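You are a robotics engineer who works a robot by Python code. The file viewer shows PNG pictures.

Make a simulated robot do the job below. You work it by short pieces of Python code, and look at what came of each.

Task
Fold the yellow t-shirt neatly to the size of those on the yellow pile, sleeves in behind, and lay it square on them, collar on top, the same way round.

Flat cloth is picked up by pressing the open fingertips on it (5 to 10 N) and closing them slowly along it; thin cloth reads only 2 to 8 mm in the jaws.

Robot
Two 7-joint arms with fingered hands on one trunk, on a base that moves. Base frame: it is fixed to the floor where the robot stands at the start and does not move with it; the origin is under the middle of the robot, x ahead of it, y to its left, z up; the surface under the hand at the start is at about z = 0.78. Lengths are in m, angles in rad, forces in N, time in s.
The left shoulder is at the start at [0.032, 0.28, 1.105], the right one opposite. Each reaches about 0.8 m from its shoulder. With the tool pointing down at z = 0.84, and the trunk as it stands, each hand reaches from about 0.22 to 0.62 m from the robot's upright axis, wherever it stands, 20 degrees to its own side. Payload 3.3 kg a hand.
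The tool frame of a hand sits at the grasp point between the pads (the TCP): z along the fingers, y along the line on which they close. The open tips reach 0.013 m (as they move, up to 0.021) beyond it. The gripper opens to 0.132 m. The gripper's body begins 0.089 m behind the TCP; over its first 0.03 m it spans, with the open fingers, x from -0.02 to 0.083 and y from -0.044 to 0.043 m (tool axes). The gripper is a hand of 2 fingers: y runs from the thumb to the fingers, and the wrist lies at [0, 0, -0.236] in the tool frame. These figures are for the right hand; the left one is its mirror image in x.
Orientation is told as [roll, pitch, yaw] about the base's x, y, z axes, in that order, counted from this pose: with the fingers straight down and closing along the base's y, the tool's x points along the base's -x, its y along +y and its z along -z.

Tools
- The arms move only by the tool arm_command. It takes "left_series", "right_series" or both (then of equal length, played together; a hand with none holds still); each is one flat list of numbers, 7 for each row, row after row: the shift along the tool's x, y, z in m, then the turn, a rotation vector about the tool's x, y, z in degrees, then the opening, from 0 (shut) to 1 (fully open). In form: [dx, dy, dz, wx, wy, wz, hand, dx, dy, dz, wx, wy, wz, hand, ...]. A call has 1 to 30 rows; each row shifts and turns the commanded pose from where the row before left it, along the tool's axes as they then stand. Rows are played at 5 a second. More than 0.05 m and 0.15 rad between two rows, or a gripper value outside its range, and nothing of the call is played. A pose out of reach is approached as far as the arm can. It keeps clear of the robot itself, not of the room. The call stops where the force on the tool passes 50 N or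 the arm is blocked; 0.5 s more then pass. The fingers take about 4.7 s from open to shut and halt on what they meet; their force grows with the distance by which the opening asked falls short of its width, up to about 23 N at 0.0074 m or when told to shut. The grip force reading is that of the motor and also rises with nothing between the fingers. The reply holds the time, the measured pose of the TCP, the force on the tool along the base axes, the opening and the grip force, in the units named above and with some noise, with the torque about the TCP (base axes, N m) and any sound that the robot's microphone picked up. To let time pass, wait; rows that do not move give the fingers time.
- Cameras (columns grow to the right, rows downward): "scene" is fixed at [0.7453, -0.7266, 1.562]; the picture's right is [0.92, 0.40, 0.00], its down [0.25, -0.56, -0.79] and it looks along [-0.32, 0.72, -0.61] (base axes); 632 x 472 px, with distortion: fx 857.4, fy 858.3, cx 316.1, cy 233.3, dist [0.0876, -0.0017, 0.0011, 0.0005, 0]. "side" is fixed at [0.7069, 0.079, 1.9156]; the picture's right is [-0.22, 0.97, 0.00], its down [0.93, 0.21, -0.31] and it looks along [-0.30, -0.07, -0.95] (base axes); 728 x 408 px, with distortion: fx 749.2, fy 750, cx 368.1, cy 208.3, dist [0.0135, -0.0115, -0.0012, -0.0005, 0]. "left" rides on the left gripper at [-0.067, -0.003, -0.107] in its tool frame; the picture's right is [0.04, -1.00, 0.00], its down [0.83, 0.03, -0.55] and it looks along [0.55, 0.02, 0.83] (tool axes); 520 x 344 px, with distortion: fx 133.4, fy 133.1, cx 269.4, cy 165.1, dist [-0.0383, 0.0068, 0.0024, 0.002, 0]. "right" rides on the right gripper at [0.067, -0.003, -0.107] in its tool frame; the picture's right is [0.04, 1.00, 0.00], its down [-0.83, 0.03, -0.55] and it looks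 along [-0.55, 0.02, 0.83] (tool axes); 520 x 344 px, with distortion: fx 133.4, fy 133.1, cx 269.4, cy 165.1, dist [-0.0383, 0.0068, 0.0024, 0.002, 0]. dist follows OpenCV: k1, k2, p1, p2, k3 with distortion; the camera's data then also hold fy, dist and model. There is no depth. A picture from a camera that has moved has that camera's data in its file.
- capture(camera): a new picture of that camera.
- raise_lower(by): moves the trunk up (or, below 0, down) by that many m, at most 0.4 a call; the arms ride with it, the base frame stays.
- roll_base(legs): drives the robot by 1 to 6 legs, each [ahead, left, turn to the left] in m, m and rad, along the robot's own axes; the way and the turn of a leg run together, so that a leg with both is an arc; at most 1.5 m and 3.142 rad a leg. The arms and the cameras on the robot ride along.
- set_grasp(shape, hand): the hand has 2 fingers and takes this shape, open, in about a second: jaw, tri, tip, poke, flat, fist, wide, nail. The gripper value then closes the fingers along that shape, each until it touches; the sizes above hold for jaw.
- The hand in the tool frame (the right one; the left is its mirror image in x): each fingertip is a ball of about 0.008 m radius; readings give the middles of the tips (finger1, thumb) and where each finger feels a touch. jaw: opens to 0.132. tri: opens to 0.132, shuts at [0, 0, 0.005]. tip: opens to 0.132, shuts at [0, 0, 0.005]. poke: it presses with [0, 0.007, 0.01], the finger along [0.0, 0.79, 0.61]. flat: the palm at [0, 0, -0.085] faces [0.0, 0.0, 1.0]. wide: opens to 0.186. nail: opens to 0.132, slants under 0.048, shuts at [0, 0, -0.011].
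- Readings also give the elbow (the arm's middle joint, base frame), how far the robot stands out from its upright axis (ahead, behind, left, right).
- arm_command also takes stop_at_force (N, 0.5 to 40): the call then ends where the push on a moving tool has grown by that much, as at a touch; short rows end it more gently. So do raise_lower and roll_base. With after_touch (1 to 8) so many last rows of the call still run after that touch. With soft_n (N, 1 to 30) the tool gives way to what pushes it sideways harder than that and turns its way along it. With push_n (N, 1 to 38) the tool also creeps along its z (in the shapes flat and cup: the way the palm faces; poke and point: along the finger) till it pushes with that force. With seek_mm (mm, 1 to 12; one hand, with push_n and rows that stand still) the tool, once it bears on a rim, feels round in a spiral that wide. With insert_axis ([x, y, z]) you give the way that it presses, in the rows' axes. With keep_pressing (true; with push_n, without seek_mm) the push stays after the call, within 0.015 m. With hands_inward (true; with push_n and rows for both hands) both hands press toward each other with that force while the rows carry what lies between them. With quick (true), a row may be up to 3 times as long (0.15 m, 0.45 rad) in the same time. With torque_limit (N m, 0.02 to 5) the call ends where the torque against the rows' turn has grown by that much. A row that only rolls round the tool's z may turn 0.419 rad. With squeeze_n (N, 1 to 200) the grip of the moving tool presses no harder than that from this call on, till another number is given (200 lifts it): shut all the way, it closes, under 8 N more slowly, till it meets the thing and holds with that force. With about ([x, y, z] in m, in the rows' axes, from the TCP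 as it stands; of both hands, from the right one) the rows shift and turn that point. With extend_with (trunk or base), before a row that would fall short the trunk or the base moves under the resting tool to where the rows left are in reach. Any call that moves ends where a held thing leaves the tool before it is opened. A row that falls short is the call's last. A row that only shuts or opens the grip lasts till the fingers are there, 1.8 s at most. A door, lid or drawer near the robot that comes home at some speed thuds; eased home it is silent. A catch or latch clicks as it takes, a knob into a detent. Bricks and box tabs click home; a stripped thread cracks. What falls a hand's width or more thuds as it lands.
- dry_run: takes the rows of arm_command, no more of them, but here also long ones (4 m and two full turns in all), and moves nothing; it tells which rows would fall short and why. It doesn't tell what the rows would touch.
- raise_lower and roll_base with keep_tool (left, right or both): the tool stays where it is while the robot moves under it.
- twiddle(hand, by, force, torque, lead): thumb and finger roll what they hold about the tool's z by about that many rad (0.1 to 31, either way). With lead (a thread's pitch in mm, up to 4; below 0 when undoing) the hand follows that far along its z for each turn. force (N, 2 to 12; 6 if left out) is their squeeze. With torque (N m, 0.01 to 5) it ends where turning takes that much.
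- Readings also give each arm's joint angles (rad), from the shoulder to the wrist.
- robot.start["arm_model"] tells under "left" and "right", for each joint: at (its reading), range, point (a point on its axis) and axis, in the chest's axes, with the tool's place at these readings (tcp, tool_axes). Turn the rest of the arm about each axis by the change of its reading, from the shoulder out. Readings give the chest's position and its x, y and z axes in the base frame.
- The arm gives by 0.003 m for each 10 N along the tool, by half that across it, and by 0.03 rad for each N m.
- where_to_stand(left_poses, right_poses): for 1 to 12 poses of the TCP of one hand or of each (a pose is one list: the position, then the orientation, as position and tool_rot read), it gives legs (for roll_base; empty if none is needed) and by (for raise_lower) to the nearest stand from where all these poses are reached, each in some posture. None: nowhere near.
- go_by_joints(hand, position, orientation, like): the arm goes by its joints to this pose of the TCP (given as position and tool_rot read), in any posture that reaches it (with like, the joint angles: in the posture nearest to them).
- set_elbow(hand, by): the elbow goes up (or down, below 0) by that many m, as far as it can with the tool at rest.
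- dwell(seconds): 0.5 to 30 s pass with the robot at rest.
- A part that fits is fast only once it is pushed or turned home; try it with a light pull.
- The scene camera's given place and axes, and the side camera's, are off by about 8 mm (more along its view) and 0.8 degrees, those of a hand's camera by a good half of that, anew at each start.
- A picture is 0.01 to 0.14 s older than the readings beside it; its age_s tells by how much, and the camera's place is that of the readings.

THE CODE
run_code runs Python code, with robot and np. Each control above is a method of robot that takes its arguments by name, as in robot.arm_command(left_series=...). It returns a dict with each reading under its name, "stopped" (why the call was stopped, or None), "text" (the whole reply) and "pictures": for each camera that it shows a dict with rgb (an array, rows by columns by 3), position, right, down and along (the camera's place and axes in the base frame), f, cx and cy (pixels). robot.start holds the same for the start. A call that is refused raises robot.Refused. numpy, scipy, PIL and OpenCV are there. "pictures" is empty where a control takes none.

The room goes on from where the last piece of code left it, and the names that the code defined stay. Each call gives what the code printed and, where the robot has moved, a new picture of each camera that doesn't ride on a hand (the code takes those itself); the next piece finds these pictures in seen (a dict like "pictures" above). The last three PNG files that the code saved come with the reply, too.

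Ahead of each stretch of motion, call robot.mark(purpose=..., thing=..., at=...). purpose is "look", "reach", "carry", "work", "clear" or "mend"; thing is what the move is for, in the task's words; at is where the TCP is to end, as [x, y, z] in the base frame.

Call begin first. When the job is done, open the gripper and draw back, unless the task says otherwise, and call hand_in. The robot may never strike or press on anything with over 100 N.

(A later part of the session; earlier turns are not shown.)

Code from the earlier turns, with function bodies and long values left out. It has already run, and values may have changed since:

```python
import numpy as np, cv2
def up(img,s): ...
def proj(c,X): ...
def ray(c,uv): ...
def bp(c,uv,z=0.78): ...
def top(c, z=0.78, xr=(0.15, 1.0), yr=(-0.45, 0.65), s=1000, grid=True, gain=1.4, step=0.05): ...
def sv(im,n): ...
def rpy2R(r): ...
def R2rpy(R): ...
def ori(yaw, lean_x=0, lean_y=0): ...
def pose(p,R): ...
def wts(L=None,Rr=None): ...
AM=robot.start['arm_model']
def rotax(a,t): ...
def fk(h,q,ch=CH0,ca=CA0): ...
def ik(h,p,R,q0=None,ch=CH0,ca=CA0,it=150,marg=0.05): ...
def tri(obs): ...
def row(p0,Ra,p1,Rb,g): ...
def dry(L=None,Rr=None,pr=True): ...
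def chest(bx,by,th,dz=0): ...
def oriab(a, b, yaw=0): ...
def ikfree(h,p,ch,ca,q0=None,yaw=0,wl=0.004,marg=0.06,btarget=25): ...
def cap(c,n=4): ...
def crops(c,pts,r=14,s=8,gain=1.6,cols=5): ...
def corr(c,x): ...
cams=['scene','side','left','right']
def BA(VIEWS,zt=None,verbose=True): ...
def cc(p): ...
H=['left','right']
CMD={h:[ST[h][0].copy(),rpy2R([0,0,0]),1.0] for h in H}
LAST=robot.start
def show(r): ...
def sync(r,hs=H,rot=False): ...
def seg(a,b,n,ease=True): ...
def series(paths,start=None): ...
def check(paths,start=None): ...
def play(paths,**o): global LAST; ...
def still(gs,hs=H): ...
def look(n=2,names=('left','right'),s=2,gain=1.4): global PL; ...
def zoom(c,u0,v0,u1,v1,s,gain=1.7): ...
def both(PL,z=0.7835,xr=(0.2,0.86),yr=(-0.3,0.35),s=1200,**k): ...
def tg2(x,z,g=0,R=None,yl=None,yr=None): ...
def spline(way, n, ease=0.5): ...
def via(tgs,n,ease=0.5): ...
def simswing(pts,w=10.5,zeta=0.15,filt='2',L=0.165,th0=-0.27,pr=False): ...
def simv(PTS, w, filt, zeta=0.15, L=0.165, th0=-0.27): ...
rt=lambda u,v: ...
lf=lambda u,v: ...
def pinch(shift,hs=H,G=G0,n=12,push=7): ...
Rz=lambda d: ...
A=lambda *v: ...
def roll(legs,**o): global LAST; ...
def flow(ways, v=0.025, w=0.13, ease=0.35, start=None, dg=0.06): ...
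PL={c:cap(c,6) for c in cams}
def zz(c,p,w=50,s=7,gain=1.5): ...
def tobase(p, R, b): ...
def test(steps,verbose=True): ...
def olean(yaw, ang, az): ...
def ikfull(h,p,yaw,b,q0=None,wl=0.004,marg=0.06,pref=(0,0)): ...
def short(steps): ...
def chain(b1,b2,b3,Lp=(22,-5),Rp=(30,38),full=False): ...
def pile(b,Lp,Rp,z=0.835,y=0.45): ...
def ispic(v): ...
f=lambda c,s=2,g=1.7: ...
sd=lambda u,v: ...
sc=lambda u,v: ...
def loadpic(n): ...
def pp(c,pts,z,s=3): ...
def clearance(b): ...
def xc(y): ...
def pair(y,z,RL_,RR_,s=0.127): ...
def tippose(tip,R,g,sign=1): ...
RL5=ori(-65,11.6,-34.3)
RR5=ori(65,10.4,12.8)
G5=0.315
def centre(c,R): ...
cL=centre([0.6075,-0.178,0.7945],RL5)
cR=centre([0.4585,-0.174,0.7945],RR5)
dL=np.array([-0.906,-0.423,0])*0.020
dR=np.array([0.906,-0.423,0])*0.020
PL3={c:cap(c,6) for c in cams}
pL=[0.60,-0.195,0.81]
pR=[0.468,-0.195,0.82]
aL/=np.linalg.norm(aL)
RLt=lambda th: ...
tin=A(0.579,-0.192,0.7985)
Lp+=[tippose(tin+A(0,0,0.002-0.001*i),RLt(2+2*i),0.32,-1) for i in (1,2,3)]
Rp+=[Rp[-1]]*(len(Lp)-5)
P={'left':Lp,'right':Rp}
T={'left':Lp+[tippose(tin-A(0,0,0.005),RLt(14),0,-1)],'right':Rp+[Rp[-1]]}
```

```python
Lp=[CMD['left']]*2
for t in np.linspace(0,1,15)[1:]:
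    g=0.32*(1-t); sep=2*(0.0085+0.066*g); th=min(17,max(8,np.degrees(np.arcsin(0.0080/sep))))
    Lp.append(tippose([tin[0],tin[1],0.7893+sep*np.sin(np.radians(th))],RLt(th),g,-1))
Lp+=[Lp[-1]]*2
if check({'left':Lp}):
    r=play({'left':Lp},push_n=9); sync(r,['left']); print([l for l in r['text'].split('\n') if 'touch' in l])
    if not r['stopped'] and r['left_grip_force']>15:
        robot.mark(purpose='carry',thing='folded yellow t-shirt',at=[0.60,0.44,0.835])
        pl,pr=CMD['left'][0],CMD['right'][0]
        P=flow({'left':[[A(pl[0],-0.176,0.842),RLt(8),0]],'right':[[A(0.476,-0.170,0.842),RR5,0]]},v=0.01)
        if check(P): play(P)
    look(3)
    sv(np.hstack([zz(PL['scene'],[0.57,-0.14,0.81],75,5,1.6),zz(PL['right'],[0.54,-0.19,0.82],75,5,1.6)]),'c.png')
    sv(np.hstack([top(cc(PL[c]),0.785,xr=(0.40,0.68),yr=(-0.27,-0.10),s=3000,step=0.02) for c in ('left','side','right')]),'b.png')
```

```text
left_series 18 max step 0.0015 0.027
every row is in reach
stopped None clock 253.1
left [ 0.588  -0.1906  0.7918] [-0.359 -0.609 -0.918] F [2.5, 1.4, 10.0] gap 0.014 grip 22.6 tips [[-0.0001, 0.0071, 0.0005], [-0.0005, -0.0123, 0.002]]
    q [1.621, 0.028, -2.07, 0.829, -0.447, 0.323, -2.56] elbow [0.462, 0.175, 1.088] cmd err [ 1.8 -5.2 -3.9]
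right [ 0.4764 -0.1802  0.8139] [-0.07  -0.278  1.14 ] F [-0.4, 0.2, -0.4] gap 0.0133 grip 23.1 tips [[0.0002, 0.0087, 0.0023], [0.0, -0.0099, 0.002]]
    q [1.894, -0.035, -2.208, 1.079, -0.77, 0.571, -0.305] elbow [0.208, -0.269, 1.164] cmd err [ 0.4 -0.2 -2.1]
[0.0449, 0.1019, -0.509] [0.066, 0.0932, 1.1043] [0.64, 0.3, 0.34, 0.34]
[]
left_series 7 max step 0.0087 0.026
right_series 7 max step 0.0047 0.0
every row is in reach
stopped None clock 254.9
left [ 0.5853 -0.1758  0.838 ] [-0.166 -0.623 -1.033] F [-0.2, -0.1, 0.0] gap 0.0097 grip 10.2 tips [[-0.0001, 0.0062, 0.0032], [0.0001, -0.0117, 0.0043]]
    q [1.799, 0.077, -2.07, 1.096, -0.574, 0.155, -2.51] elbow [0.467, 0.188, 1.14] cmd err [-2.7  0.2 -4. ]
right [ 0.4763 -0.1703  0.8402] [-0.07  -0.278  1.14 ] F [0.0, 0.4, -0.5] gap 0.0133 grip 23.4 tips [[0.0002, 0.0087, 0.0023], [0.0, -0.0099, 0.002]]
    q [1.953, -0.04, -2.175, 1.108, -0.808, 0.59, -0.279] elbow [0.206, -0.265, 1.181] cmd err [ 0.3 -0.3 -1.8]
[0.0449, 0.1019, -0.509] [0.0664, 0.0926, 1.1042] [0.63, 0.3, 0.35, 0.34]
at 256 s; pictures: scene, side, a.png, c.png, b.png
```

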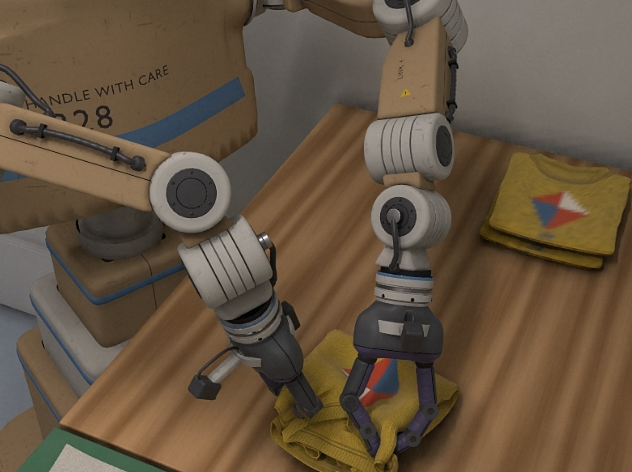

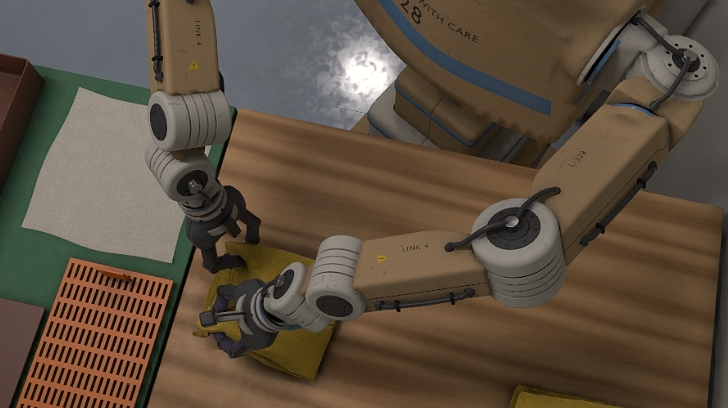

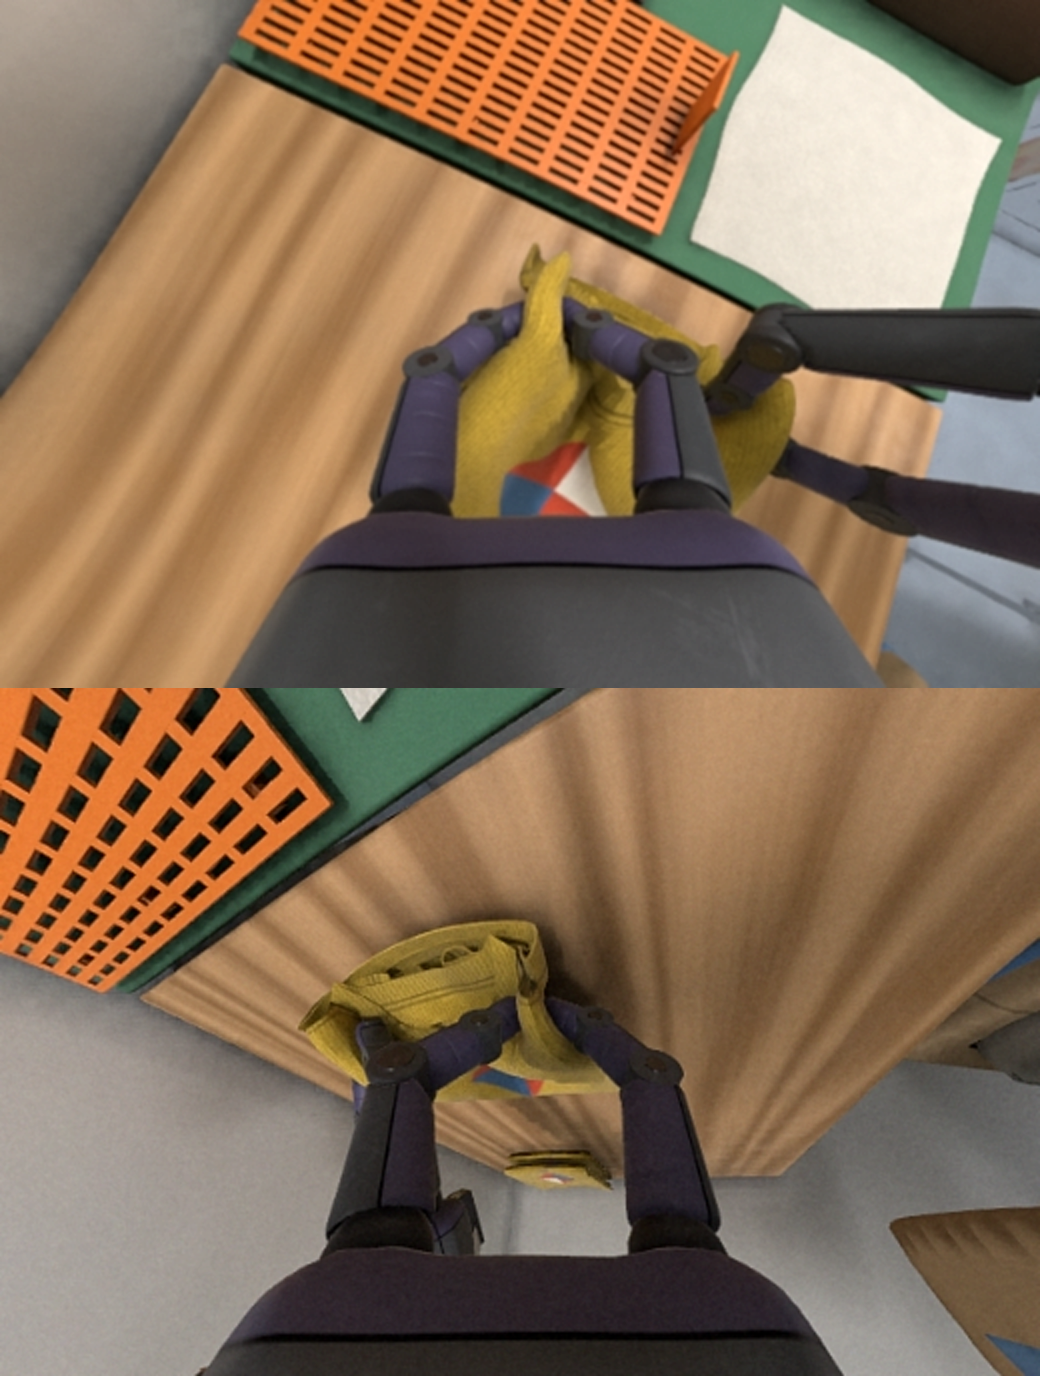

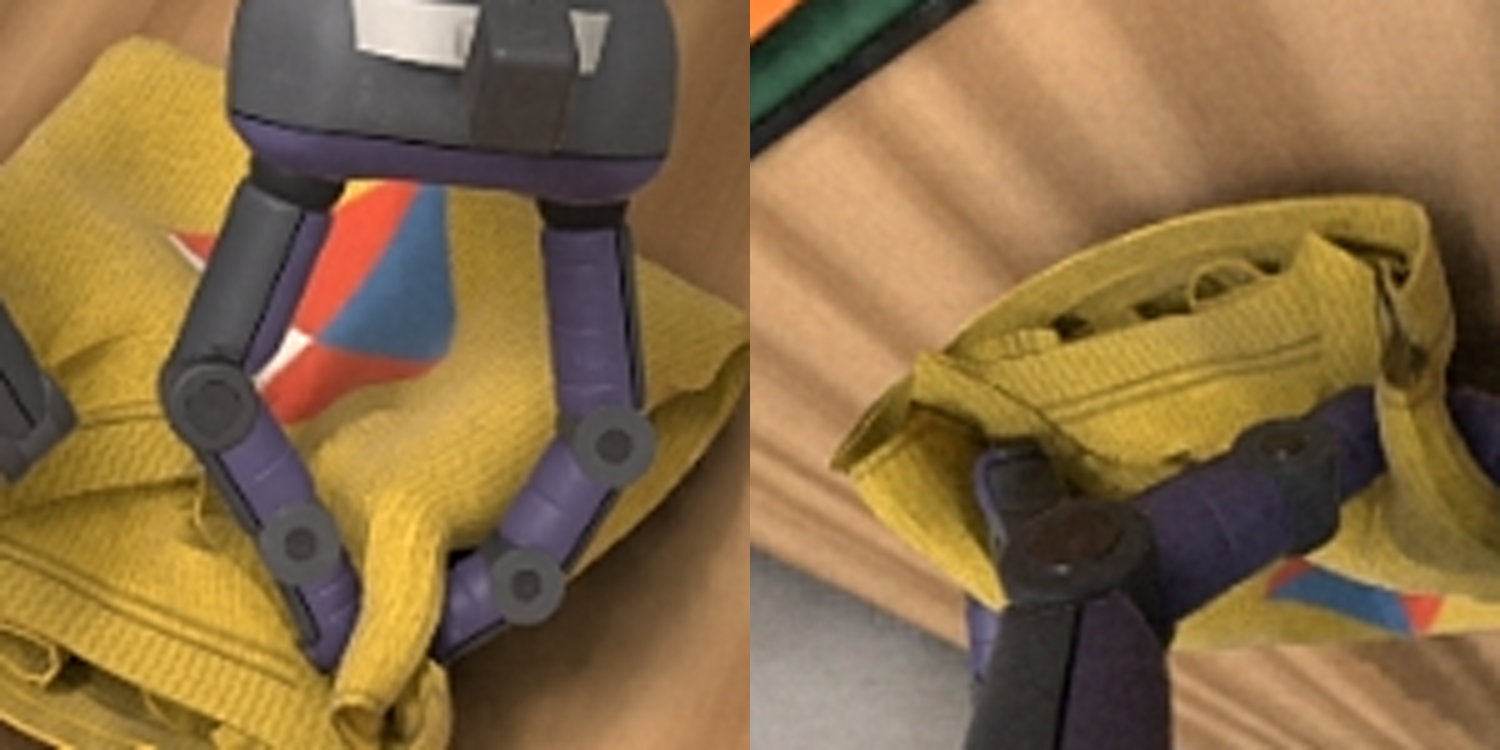

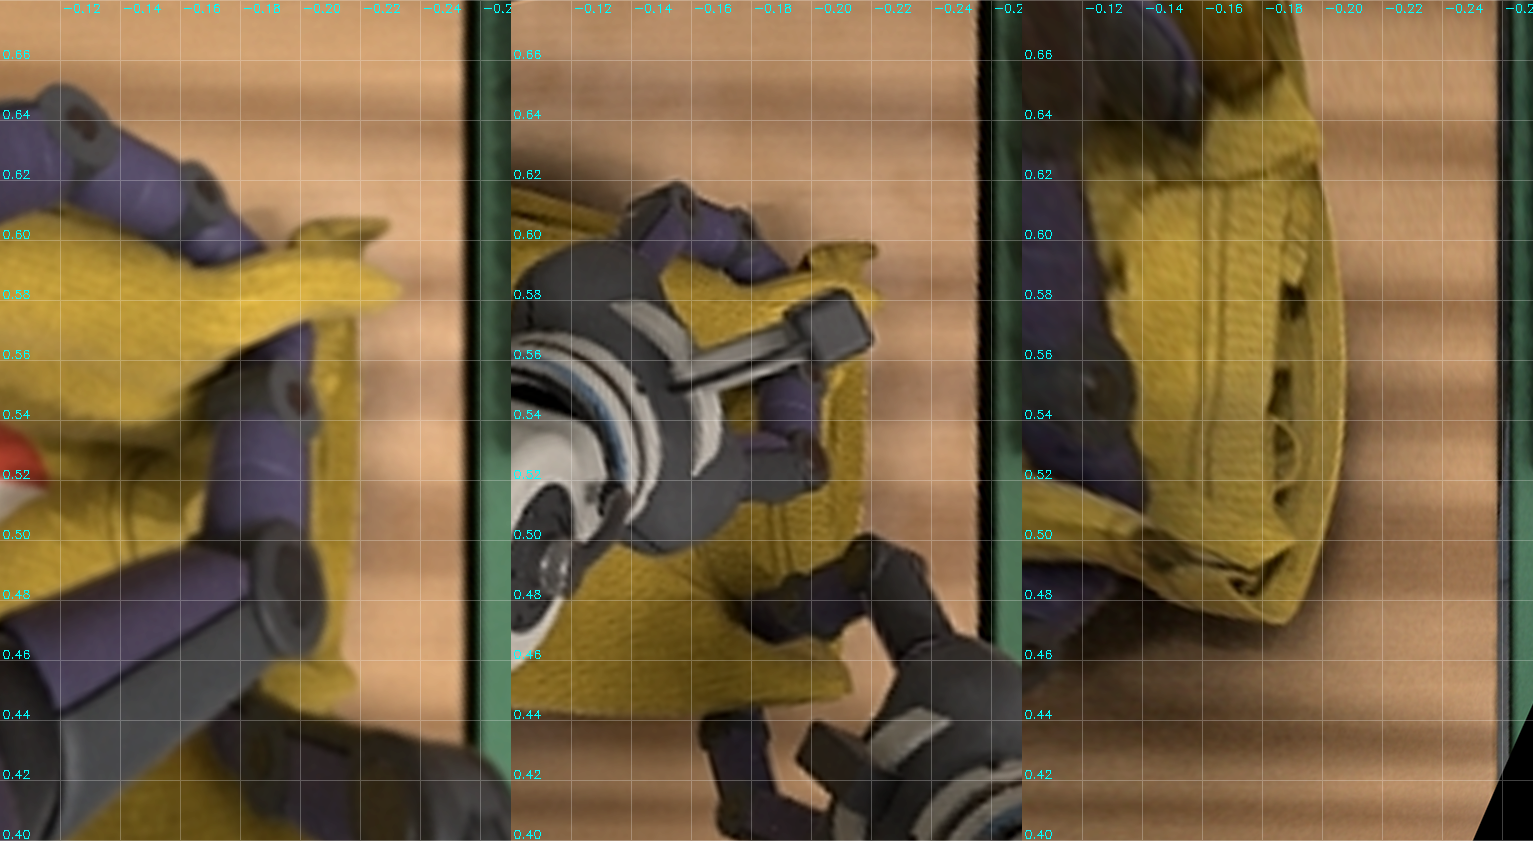

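```python
def final(b,Lp,Rp,hi=((35,-12),(45,25))):
    S=[((0,0,0),{'left':(A(0.52,0.055,0.98),ori(25,25,-22)),'right':(A(0.52,-0.055,0.98),ori(155,25,22))})]
    S.append((b,{'left':(A(0.602,0.253,1.0),ori(117,*hi[0])),'right':(A(0.712,0.257,1.0),ori(247,*hi[1]))}))
    S.append((b,{'left':(A(0.598,0.432,0.835),ori(117,*Lp)),'right':(A(0.708,0.436,0.835),ori(247,*Rp))}))
    S.append((b,{'left':(A(0.56,0.415,0.833),ori(117,Lp[0]-8,Lp[1])),'right':(A(0.755,0.42,0.84),ori(247,Rp[0]+10,Rp[1]))}))
    return S
for b in [(0.09,0.15,25),(0.09,0.15,28),(0.09,0.17,26),(0.09,0.13,31)]:
    for Lp,Rp in [((22,-3),(28,36)),((26,-6),(24,30)),((22,-8),(26,33)),((28,-8),(22,26))]:
        print(b,Lp,Rp,short(final(b,Lp,Rp)))
```

```text
(0.09, 0.15, 25) (22, -3) (28, 36) OK
(0.09, 0.15, 25) (26, -6) (24, 30) right row 3, 4 (row 3: the arm would meet the robot's body; short by 0.008 m and 0.017 rad
(0.09, 0.15, 25) (22, -8) (26, 33) OK
(0.09, 0.15, 25) (28, -8) (22, 26) right row 3, 4 (row 3: the arm would meet the robot's body; short by 0.029 m and 0.052 rad
(0.09, 0.15, 28) (22, -3) (28, 36) left  row 2 (row 2: the arm would meet the robot's body; short by 0.018 m and 0.105 rad
(0.09, 0.15, 28) (26, -6) (24, 30) left  row 2 (row 2: the arm would meet the robot's body; short by 0.018 m and 0.105 rad
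(0.09, 0.15, 28) (22, -8) (26, 33) left  row 2 (row 2: the arm would meet the robot's body; short by 0.018 m and 0.105 rad
(0.09, 0.15, 28) (28, -8) (22, 26) left  row 2 (row 2: the arm would meet the robot's body; short by 0.018 m and 0.105 rad | right row 3, 4 (row 3: the arm would meet the robot's body; short by 0.006 m and 0.017 rad
(0.09, 0.17, 26) (22, -3) (28, 36) left  row 2 (row 2: the arm would meet the robot's body; short by 0.021 m and 0.122 rad
(0.09, 0.17, 26) (26, -6) (24, 30) left  row 2 (row 2: the arm would meet the robot's body; short by 0.021 m and 0.122 rad
(0.09, 0.17, 26) (22, -8) (26, 33) left  row 2 (row 2: the arm would meet the robot's body; short by 0.021 m and 0.122 rad
(0.09, 0.17, 26) (28, -8) (22, 26) left  row 2 (row 2: the arm would meet the robot's body; short by 0.021 m and 0.122 rad
(0.09, 0.13, 31) (22, -3) (28, 36) left  row 2, 3, 4 (row 2: the arm would meet the robot's body; short by 0.027 m and 0.14 rad
(0.09, 0.13, 31) (26, -6) (24, 30) left  row 2, 3 (row 2: the arm would meet the robot's body; short by 0.027 m and 0.14 rad
(0.09, 0.13, 31) (22, -8) (26, 33) left  row 2, 3 (row 2: the arm would meet the robot's body; short by 0.027 m and 0.14 rad
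(0.09, 0.13, 31) (28, -8) (22, 26) left  row 2 (row 2: the arm would meet the robot's body; short by 0.027 m and 0.14 rad | right row 3, 4 (row 3: joint 3 at its end (1 is at the shoulder); short by 0.005 m and 0.0 rad
at 256 s; pictures: scene, side
```

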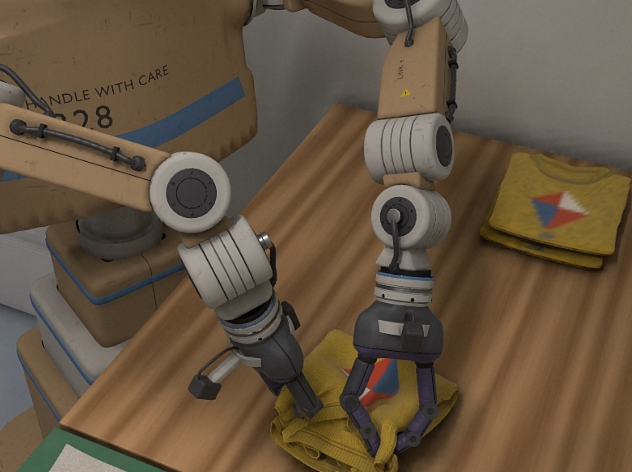

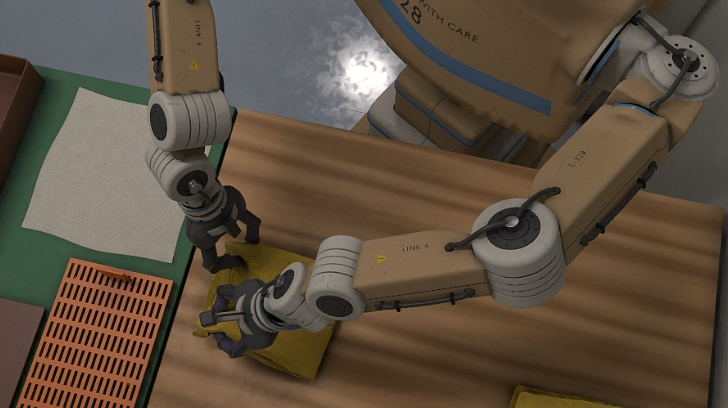

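```python
def swivel(h,q,b=(0,0,0)):
    ch,ca=chest(*b); pp,R,pts,_=fk(h,np.array(q),ch,ca); s,e,w=pts[1],pts[3],pts[5]
    u=(w-s)/np.linalg.norm(w-s); o=(e-s)-u*((e-s)@u); upv=np.array([0,0,1.])-u*u[2]; upv/=np.linalg.norm(upv); lf=np.cross(upv,u)
    return np.round([np.linalg.norm(w-s),np.linalg.norm(o),np.degrees(np.arctan2(o@lf,o@upv)),np.linalg.norm(e-s),np.linalg.norm(w-e)],3)
for q in ([1.936,-0.065,-2.197,0.969,-0.958,0.188,-0.597],[1.943,0.075,-2.313,1.216,-0.586,0.363,-2.621],[1.864,-0.162,-1.902,1.019,-0.744,0.195,-1.772],[1.698,0.047,-1.805,1.145,-0.869,-0.239,-0.983],[1.571,-0.197,-1.843,0.553,-0.693,-0.035,-1.075],LAST['left_joint angles'],[2.522,0.243,-2.047,1.719,-1.227,0.815,-1.733]):
    print(swivel('left',q))
def elbows(b,p,R,h='left'):
    ch,ca=chest(*b); pts=fk(h,np.array(AM[h]['at']),ch,ca)[2]; s=pts[1]; w=p-0.236*R[:,2]; d=np.linalg.norm(w-s)
    l1=np.linalg.norm(pts[3]-pts[1]); l2=np.linalg.norm(pts[5]-pts[3]); a=(d*d+l1*l1-l2*l2)/(2*d); rho=np.sqrt(max(0,l1*l1-a*a))
    u=(w-s)/d; upv=np.array([0,0,1.])-u*u[2]; upv/=np.linalg.norm(upv); lf=np.cross(upv,u)
    return round(d,3),[round(float((s+a*u+rho*(np.cos(t)*upv+np.sin(t)*lf))[1]),3) for t in np.radians([30,50,70,90])],np.round(w,2)
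b=(0.09,0.15,25)
for p,l in [((0.602,0.253,1.0),(35,-12)),((0.602,0.253,1.0),(22,-18)),((0.6,0.35,0.93),(18,-10)),((0.598,0.432,0.835),(22,-6)),((0.598,0.432,0.835),(16,-3)),((0.598,0.432,0.835),(14,3)),((0.56,0.415,0.833),(8,-3))]:
    print(p,l,elbows(b,np.array(p),ori(117,*l)))
```

```text
[ 0.499  0.102 31.271  0.293  0.247]
[ 0.484  0.134 36.578  0.293  0.261]
[ 0.503  0.11  51.571  0.293  0.256]
[ 0.484  0.123 62.4    0.293  0.251]
[ 0.54   0.052 48.727  0.293  0.258]
[ 0.499  0.12  50.829  0.293  0.262]
[ 0.387  0.176 37.131  0.293  0.233]
(0.602, 0.253, 1.0) (35, -12) (np.float64(0.489), [0.401, 0.425, 0.44, 0.444], array([0.47, 0.3 , 1.19]))
(0.602, 0.253, 1.0) (22, -18) (np.float64(0.533), [0.366, 0.366, 0.366, 0.366], array([0.52, 0.32, 1.21]))
(0.6, 0.35, 0.93) (18, -10) (np.float64(0.529), [0.402, 0.402, 0.402, 0.402], array([0.53, 0.39, 1.15]))
(0.598, 0.432, 0.835) (22, -6) (np.float64(0.513), [0.468, 0.483, 0.493, 0.496], array([0.51, 0.46, 1.05]))
(0.598, 0.432, 0.835) (16, -3) (np.float64(0.535), [0.432, 0.432, 0.432, 0.432], array([0.53, 0.44, 1.06]))
(0.598, 0.432, 0.835) (14, 3) (np.float64(0.542), [0.419, 0.419, 0.419, 0.419], array([0.54, 0.42, 1.06]))
(0.56, 0.415, 0.833) (8, -3) (np.float64(0.528), [0.423, 0.423, 0.423, 0.423], array([0.53, 0.43, 1.07]))
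at 256 s; pictures: none, as the robot has not moved
```

```python
SEP=0.110
def carry(c,phi,z,Ll,Rl,s=None):
    s=s or SEP; u=np.array([np.cos(np.radians(phi)),np.sin(np.radians(phi)),0]); c=A(c[0],c[1],z)
    return {'left':[c+u*s/2,ori(phi-64,*Ll),0],'right':[c-u*s/2,ori(phi+66,*Rl),0]}
pol=lambda a,az:(a*np.cos(np.radians(az)),a*np.sin(np.radians(az)))
WW=[carry((0.530,-0.140),-3,0.91,pol(36,-72),pol(19,42)),
    carry((0.528,-0.120),0,0.975,pol(36,-68),pol(23,32)),
    carry((0.525,-0.128),25,1.015,pol(35,-64),pol(28,18)),
    carry((0.520,-0.142),61,1.03,pol(32,-62),pol(33,4)),
    carry((0.520,-0.160),95,1.03,pol(28,-68),pol(37,-2)),
    carry((0.520,-0.175),121,1.03,pol(24,-75),pol(41,-4))]
Pa=flow({h:[w[h] for w in WW[:2]] for h in H},v=0.016)
st={h:Pa[h][-1] for h in H}
Pb=flow({h:[w[h] for w in WW[2:]] for h in H},v=0.016,w=0.095,start=st)
print(len(Pa['left']),len(Pb['left']))
ok=short([((0.0449,0.1019,np.degrees(-0.509)),{h:w[h][:2] for h in H}) for w in WW]); print(ok)
if ok=='OK' and check(Pa):
    r=play(Pa); look(2)
    sv(np.clip(up(PL['scene']['rgb'][172:472,160:520],4)*1.3,0,255).astype(np.uint8),'c.png')
```

```text
11 28
OK
left_series 11 max step 0.0154 0.021
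right_series 11 max step 0.0151 0.025
every row is in reach
stopped None clock 258.2
left [ 0.5789 -0.1193  0.9711] [-0.047 -0.63  -1.098] F [0.1, -0.3, 0.0] gap 0.0097 grip 10.1 tips [[-0.0001, 0.0062, 0.0032], [0.0001, -0.0117, 0.0043]]
    q [2.147, 0.251, -1.99, 1.438, -0.796, 0.18, -2.41] elbow [0.462, 0.248, 1.237] cmd err [-4.1  0.7 -3.9]
right [ 0.4739 -0.1202  0.9727] [-0.227 -0.332  1.185] F [-0.2, 0.2, -0.6] gap 0.013 grip 23.2 tips [[0.0002, 0.0083, 0.0033], [0.0, -0.0099, 0.002]]
    q [2.218, 0.023, -1.944, 1.342, -0.916, 0.518, -0.124] elbow [0.17, -0.263, 1.258] cmd err [ 0.9 -0.2 -2.3]
[0.0449, 0.1019, -0.509] [0.0663, 0.093, 1.1042] [0.59, 0.3, 0.4, 0.34]
at 259 s; pictures: scene, side, a.png, c.png
```

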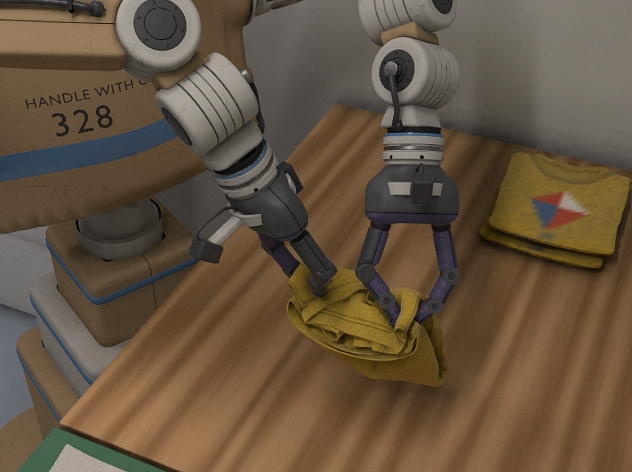

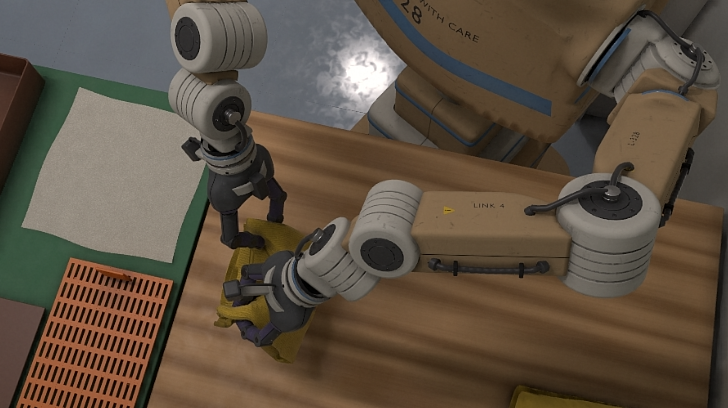

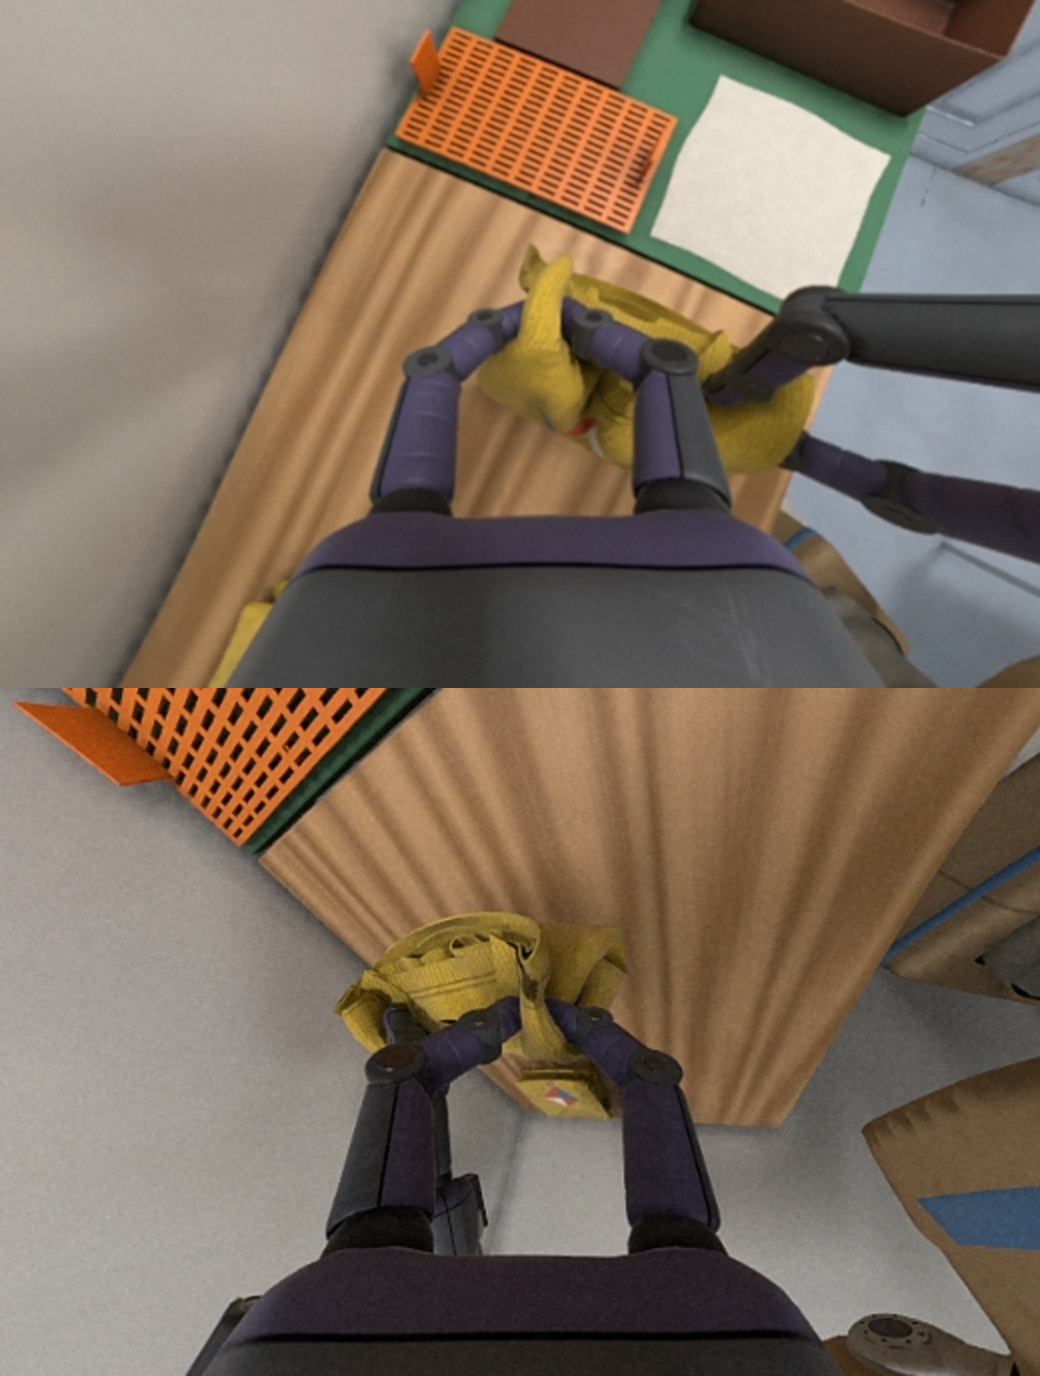

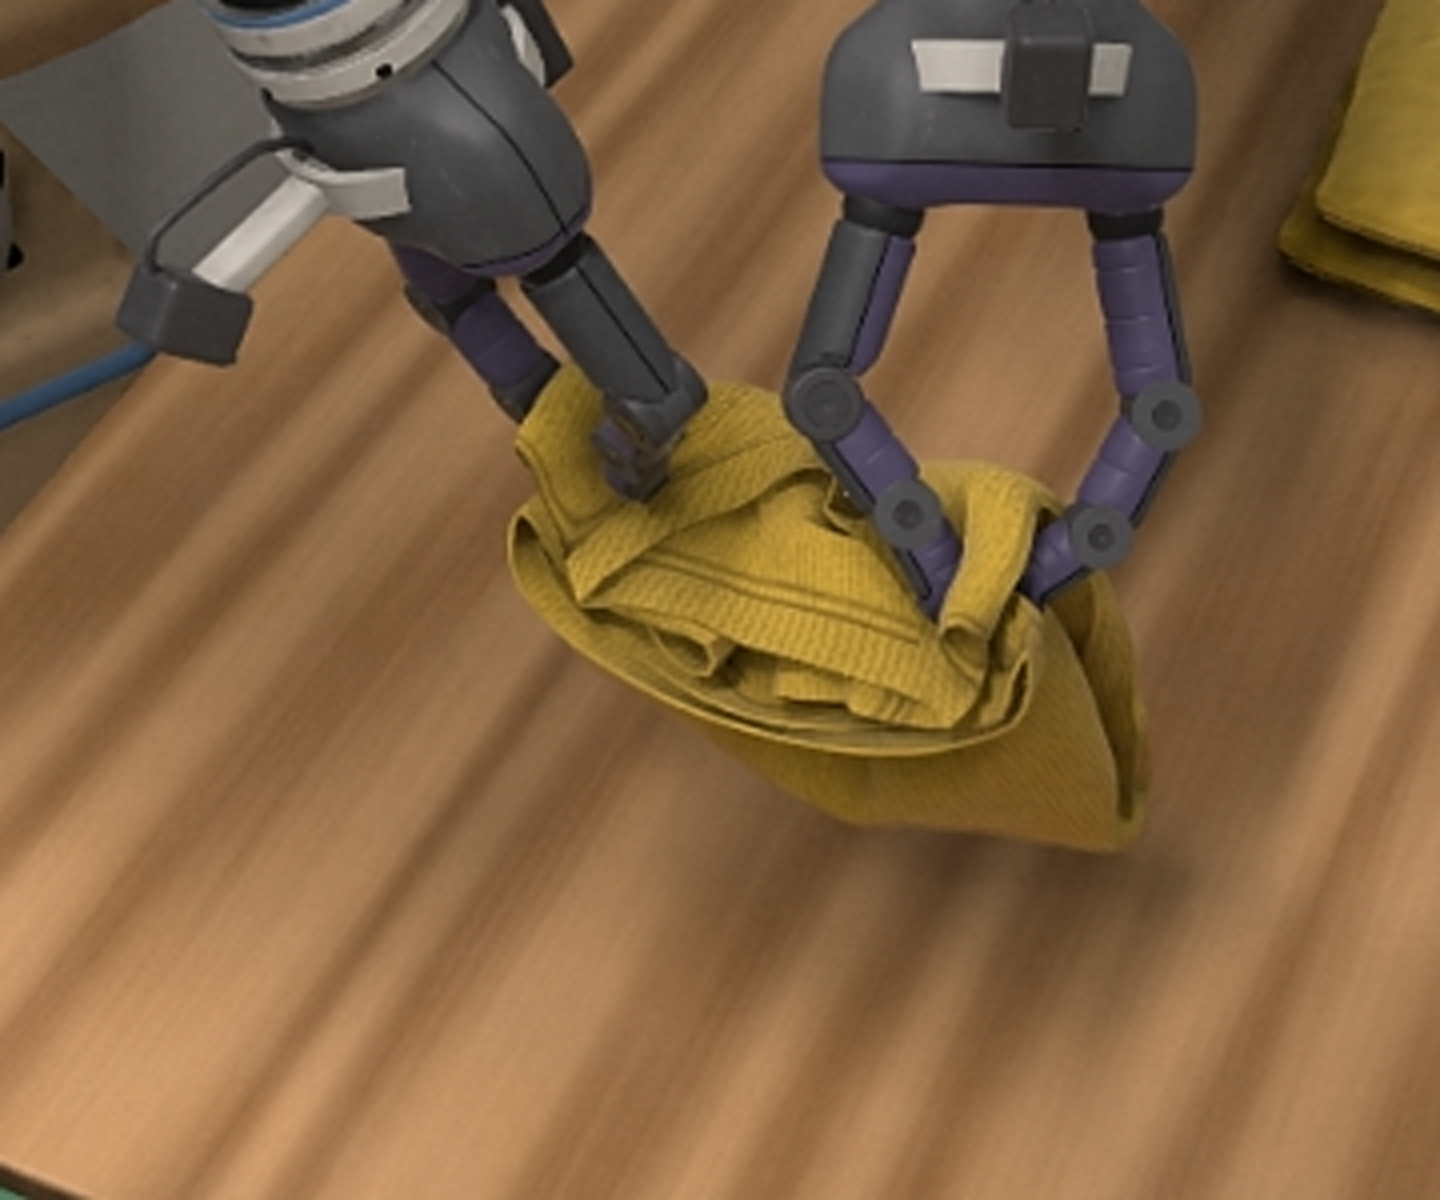

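```python
SEP=0.114
WW2=[carry((0.525,-0.128),25,1.015,pol(35,-64),pol(28,18)),
    carry((0.520,-0.142),61,1.03,pol(32,-62),pol(33,4)),
    carry((0.520,-0.160),95,1.03,pol(28,-68),pol(37,-2)),
    carry((0.520,-0.175),121,1.03,pol(24,-75),pol(41,-4))]
Pb=flow({h:[w[h] for w in WW2] for h in H},v=0.016,w=0.098)
if check(Pb):
    r=play(Pb)
    def torob(p,r):
        x,y,t=r['robot x, y, heading']; return rotax([0,0,1],-t)@(np.array(p)-[x,y,0])
    def toworld(p,b): return rotax([0,0,1],np.radians(b[2]))@np.array(p)+[b[0],b[1],0]
    e=torob(r['left_elbow'],r); c=torob((np.array(r['left_position'])+r['right_position'])/2,r)
    print('elbow',np.round(e,3),'centre',np.round(c,3),swivel('left',r['left_joint angles']))
    for b in [(0.075,0.12,10),(0.075,0.13,14),(0.08,0.14,16),(0.09,0.14,25)]: print(b,np.round(toworld(e,b),3),np.round(toworld(c,b),3))
    look(2)
```

```text
left_series 27 max step 0.0074 0.097
right_series 27 max step 0.0084 0.098
every row is in reach
stopped None clock 265.0
left [ 0.4865 -0.1259  1.0258] [-0.321  0.274  0.951] F [0.3, -0.1, -0.4] gap 0.0097 grip 10.4 tips [[-0.0001, 0.0062, 0.0032], [0.0001, -0.0117, 0.0043]]
    q [2.225, 0.044, -1.728, 1.248, -1.229, 0.415, -0.298] elbow [0.421, 0.199, 1.266] cmd err [-4.1  0.2 -4.2]
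right [ 0.5498 -0.225   1.0284] [ 0.162  0.7   -2.965] F [-0.3, 1.0, -0.5] gap 0.0126 grip 23.4 tips [[0.0002, 0.0083, 0.0033], [0.0, -0.0099, 0.002]]
    q [2.36, 0.045, -2.229, 1.363, -0.656, 0.234, -2.248] elbow [0.148, -0.262, 1.287] cmd err [ 0.4 -1.1 -1.6]
[0.0449, 0.1019, -0.509] [0.0658, 0.0927, 1.1055] [0.62, 0.3, 0.34, 0.35]
elbow [0.281 0.268 1.266] centre [ 0.548 -0.012  1.027] [ 0.456  0.13  49.358  0.293  0.233]
(0.075, 0.12, 10) [0.305 0.433 1.266] [0.617 0.204 1.027]
(0.075, 0.13, 14) [0.283 0.458 1.266] [0.61  0.251 1.027]
(0.08, 0.14, 16) [0.276 0.475 1.266] [0.61  0.28  1.027]
(0.09, 0.14, 25) [0.231 0.502 1.266] [0.592 0.361 1.027]
at 265 s; pictures: scene, side, a.png
```

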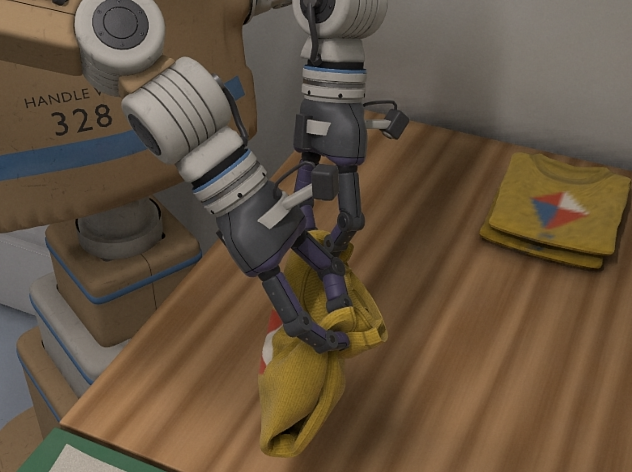

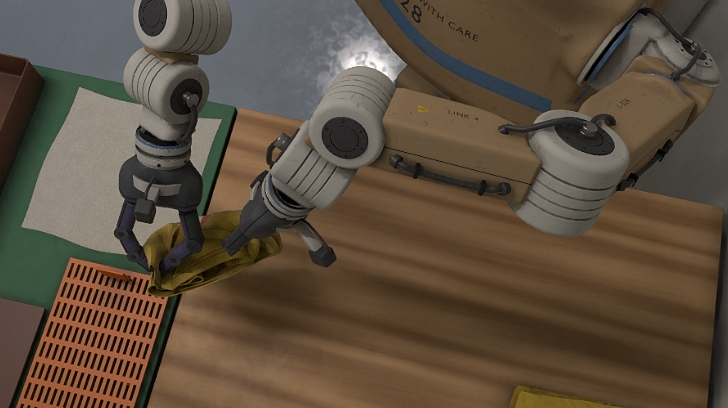

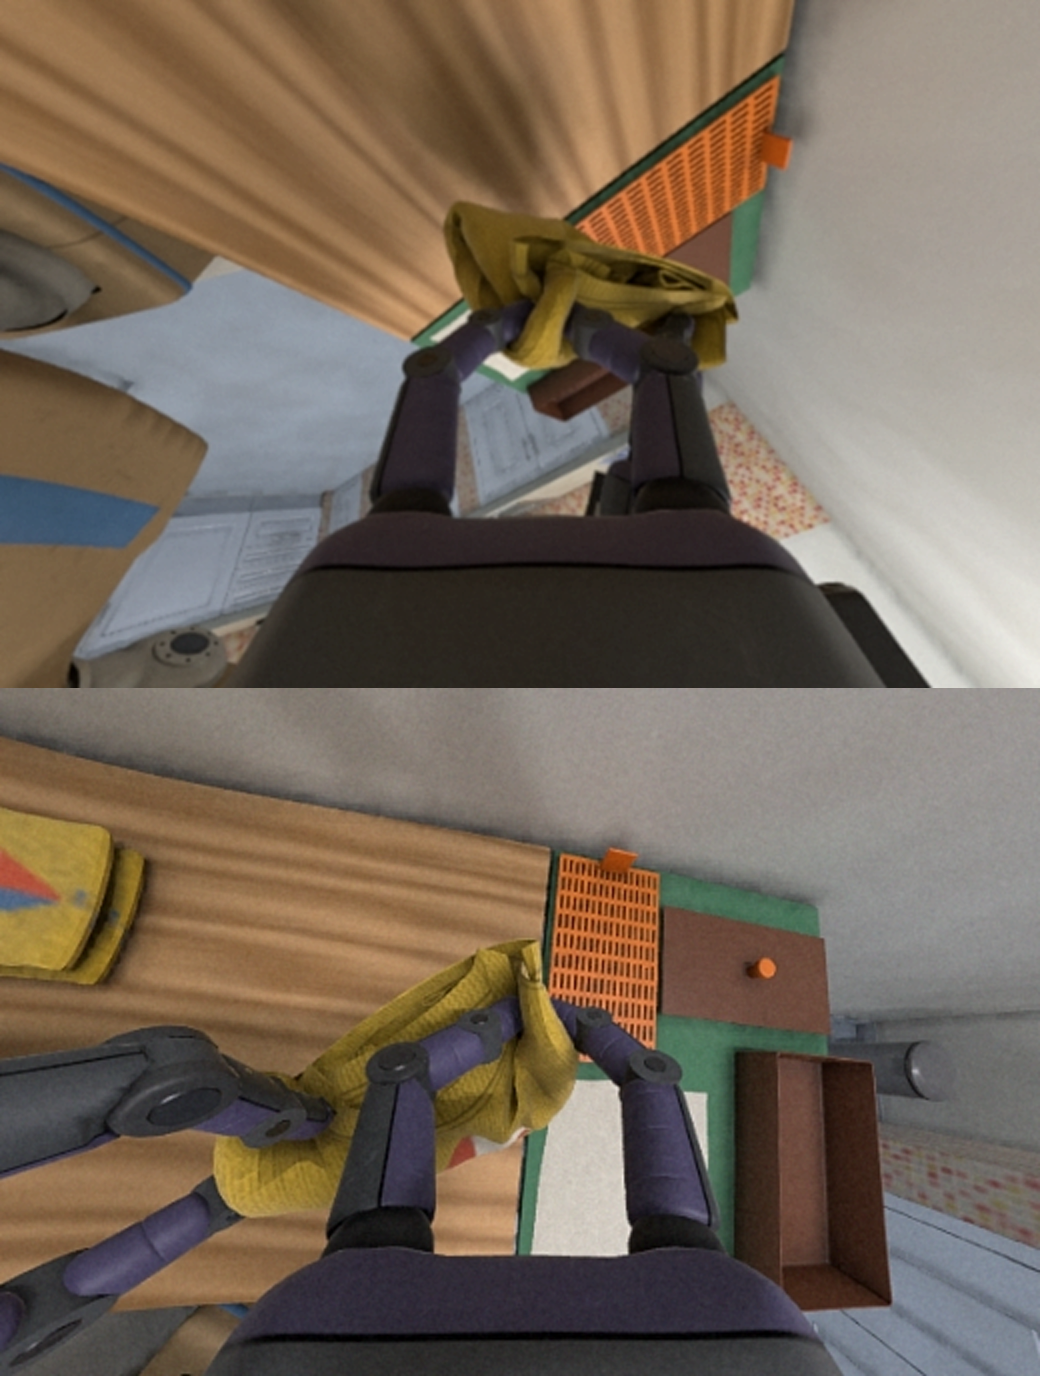

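```python
print([clearance(np.array([0.045,0.102,-29.2])*(1-t)+np.array([0.075,0.125,13])*t)[0] for t in np.linspace(0,1,6)])
r=roll([[0.027,0.028,np.radians(42)]])
def cur(): 
    x,y,t=LAST['robot x, y, heading']; return (x,y,np.degrees(t))
b0=cur(); b3=(0.088,0.145,25)
now={h:(CMD[h][0],CMD[h][1]) for h in H}
print('keep_tool',short([(tuple(np.array(b0)*(1-t)+np.array(b3)*t),now) for t in (0.33,0.66,1.0)]))
look(2)
sv(np.clip(up(PL['scene']['rgb'][0:300,332:632],4)*1.3,0,255).astype(np.uint8),'c.png')
```

```text
[np.float64(0.07), np.float64(0.05), np.float64(0.045), np.float64(0.056), np.float64(0.078), np.float64(0.078)]
stopped None clock 267.8
left [0.5549 0.2528 1.0261] [-0.323  0.274  1.693] F [0.3, 0.0, -0.1] gap 0.0097 grip 10.2 tips [[-0.0001, 0.0062, 0.0032], [0.0001, -0.0117, 0.0043]]
    q [2.225, 0.045, -1.726, 1.25, -1.229, 0.415, -0.3] elbow [0.286, 0.448, 1.266] cmd err [0. 0. 0.]
right [0.6683 0.2225 1.0287] [ 0.161  0.702 -2.225] F [-0.7, 0.1, -0.6] gap 0.0122 grip 23.3 tips [[0.0007, 0.0081, 0.002], [0.0, -0.0099, 0.002]]
    q [2.36, 0.045, -2.229, 1.365, -0.656, 0.234, -2.246] elbow [0.398, -0.076, 1.288] cmd err [0. 0. 0.]
[0.0819, 0.123, 0.237] [0.0972, 0.1289, 1.1055] [0.62, 0.3, 0.34, 0.35]
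keep_tool left  row 3 (row 3: the arm would meet the robot's body; short by 0.036 m and 0.07 rad
at 269 s; pictures: scene, side, a.png, c.png
```

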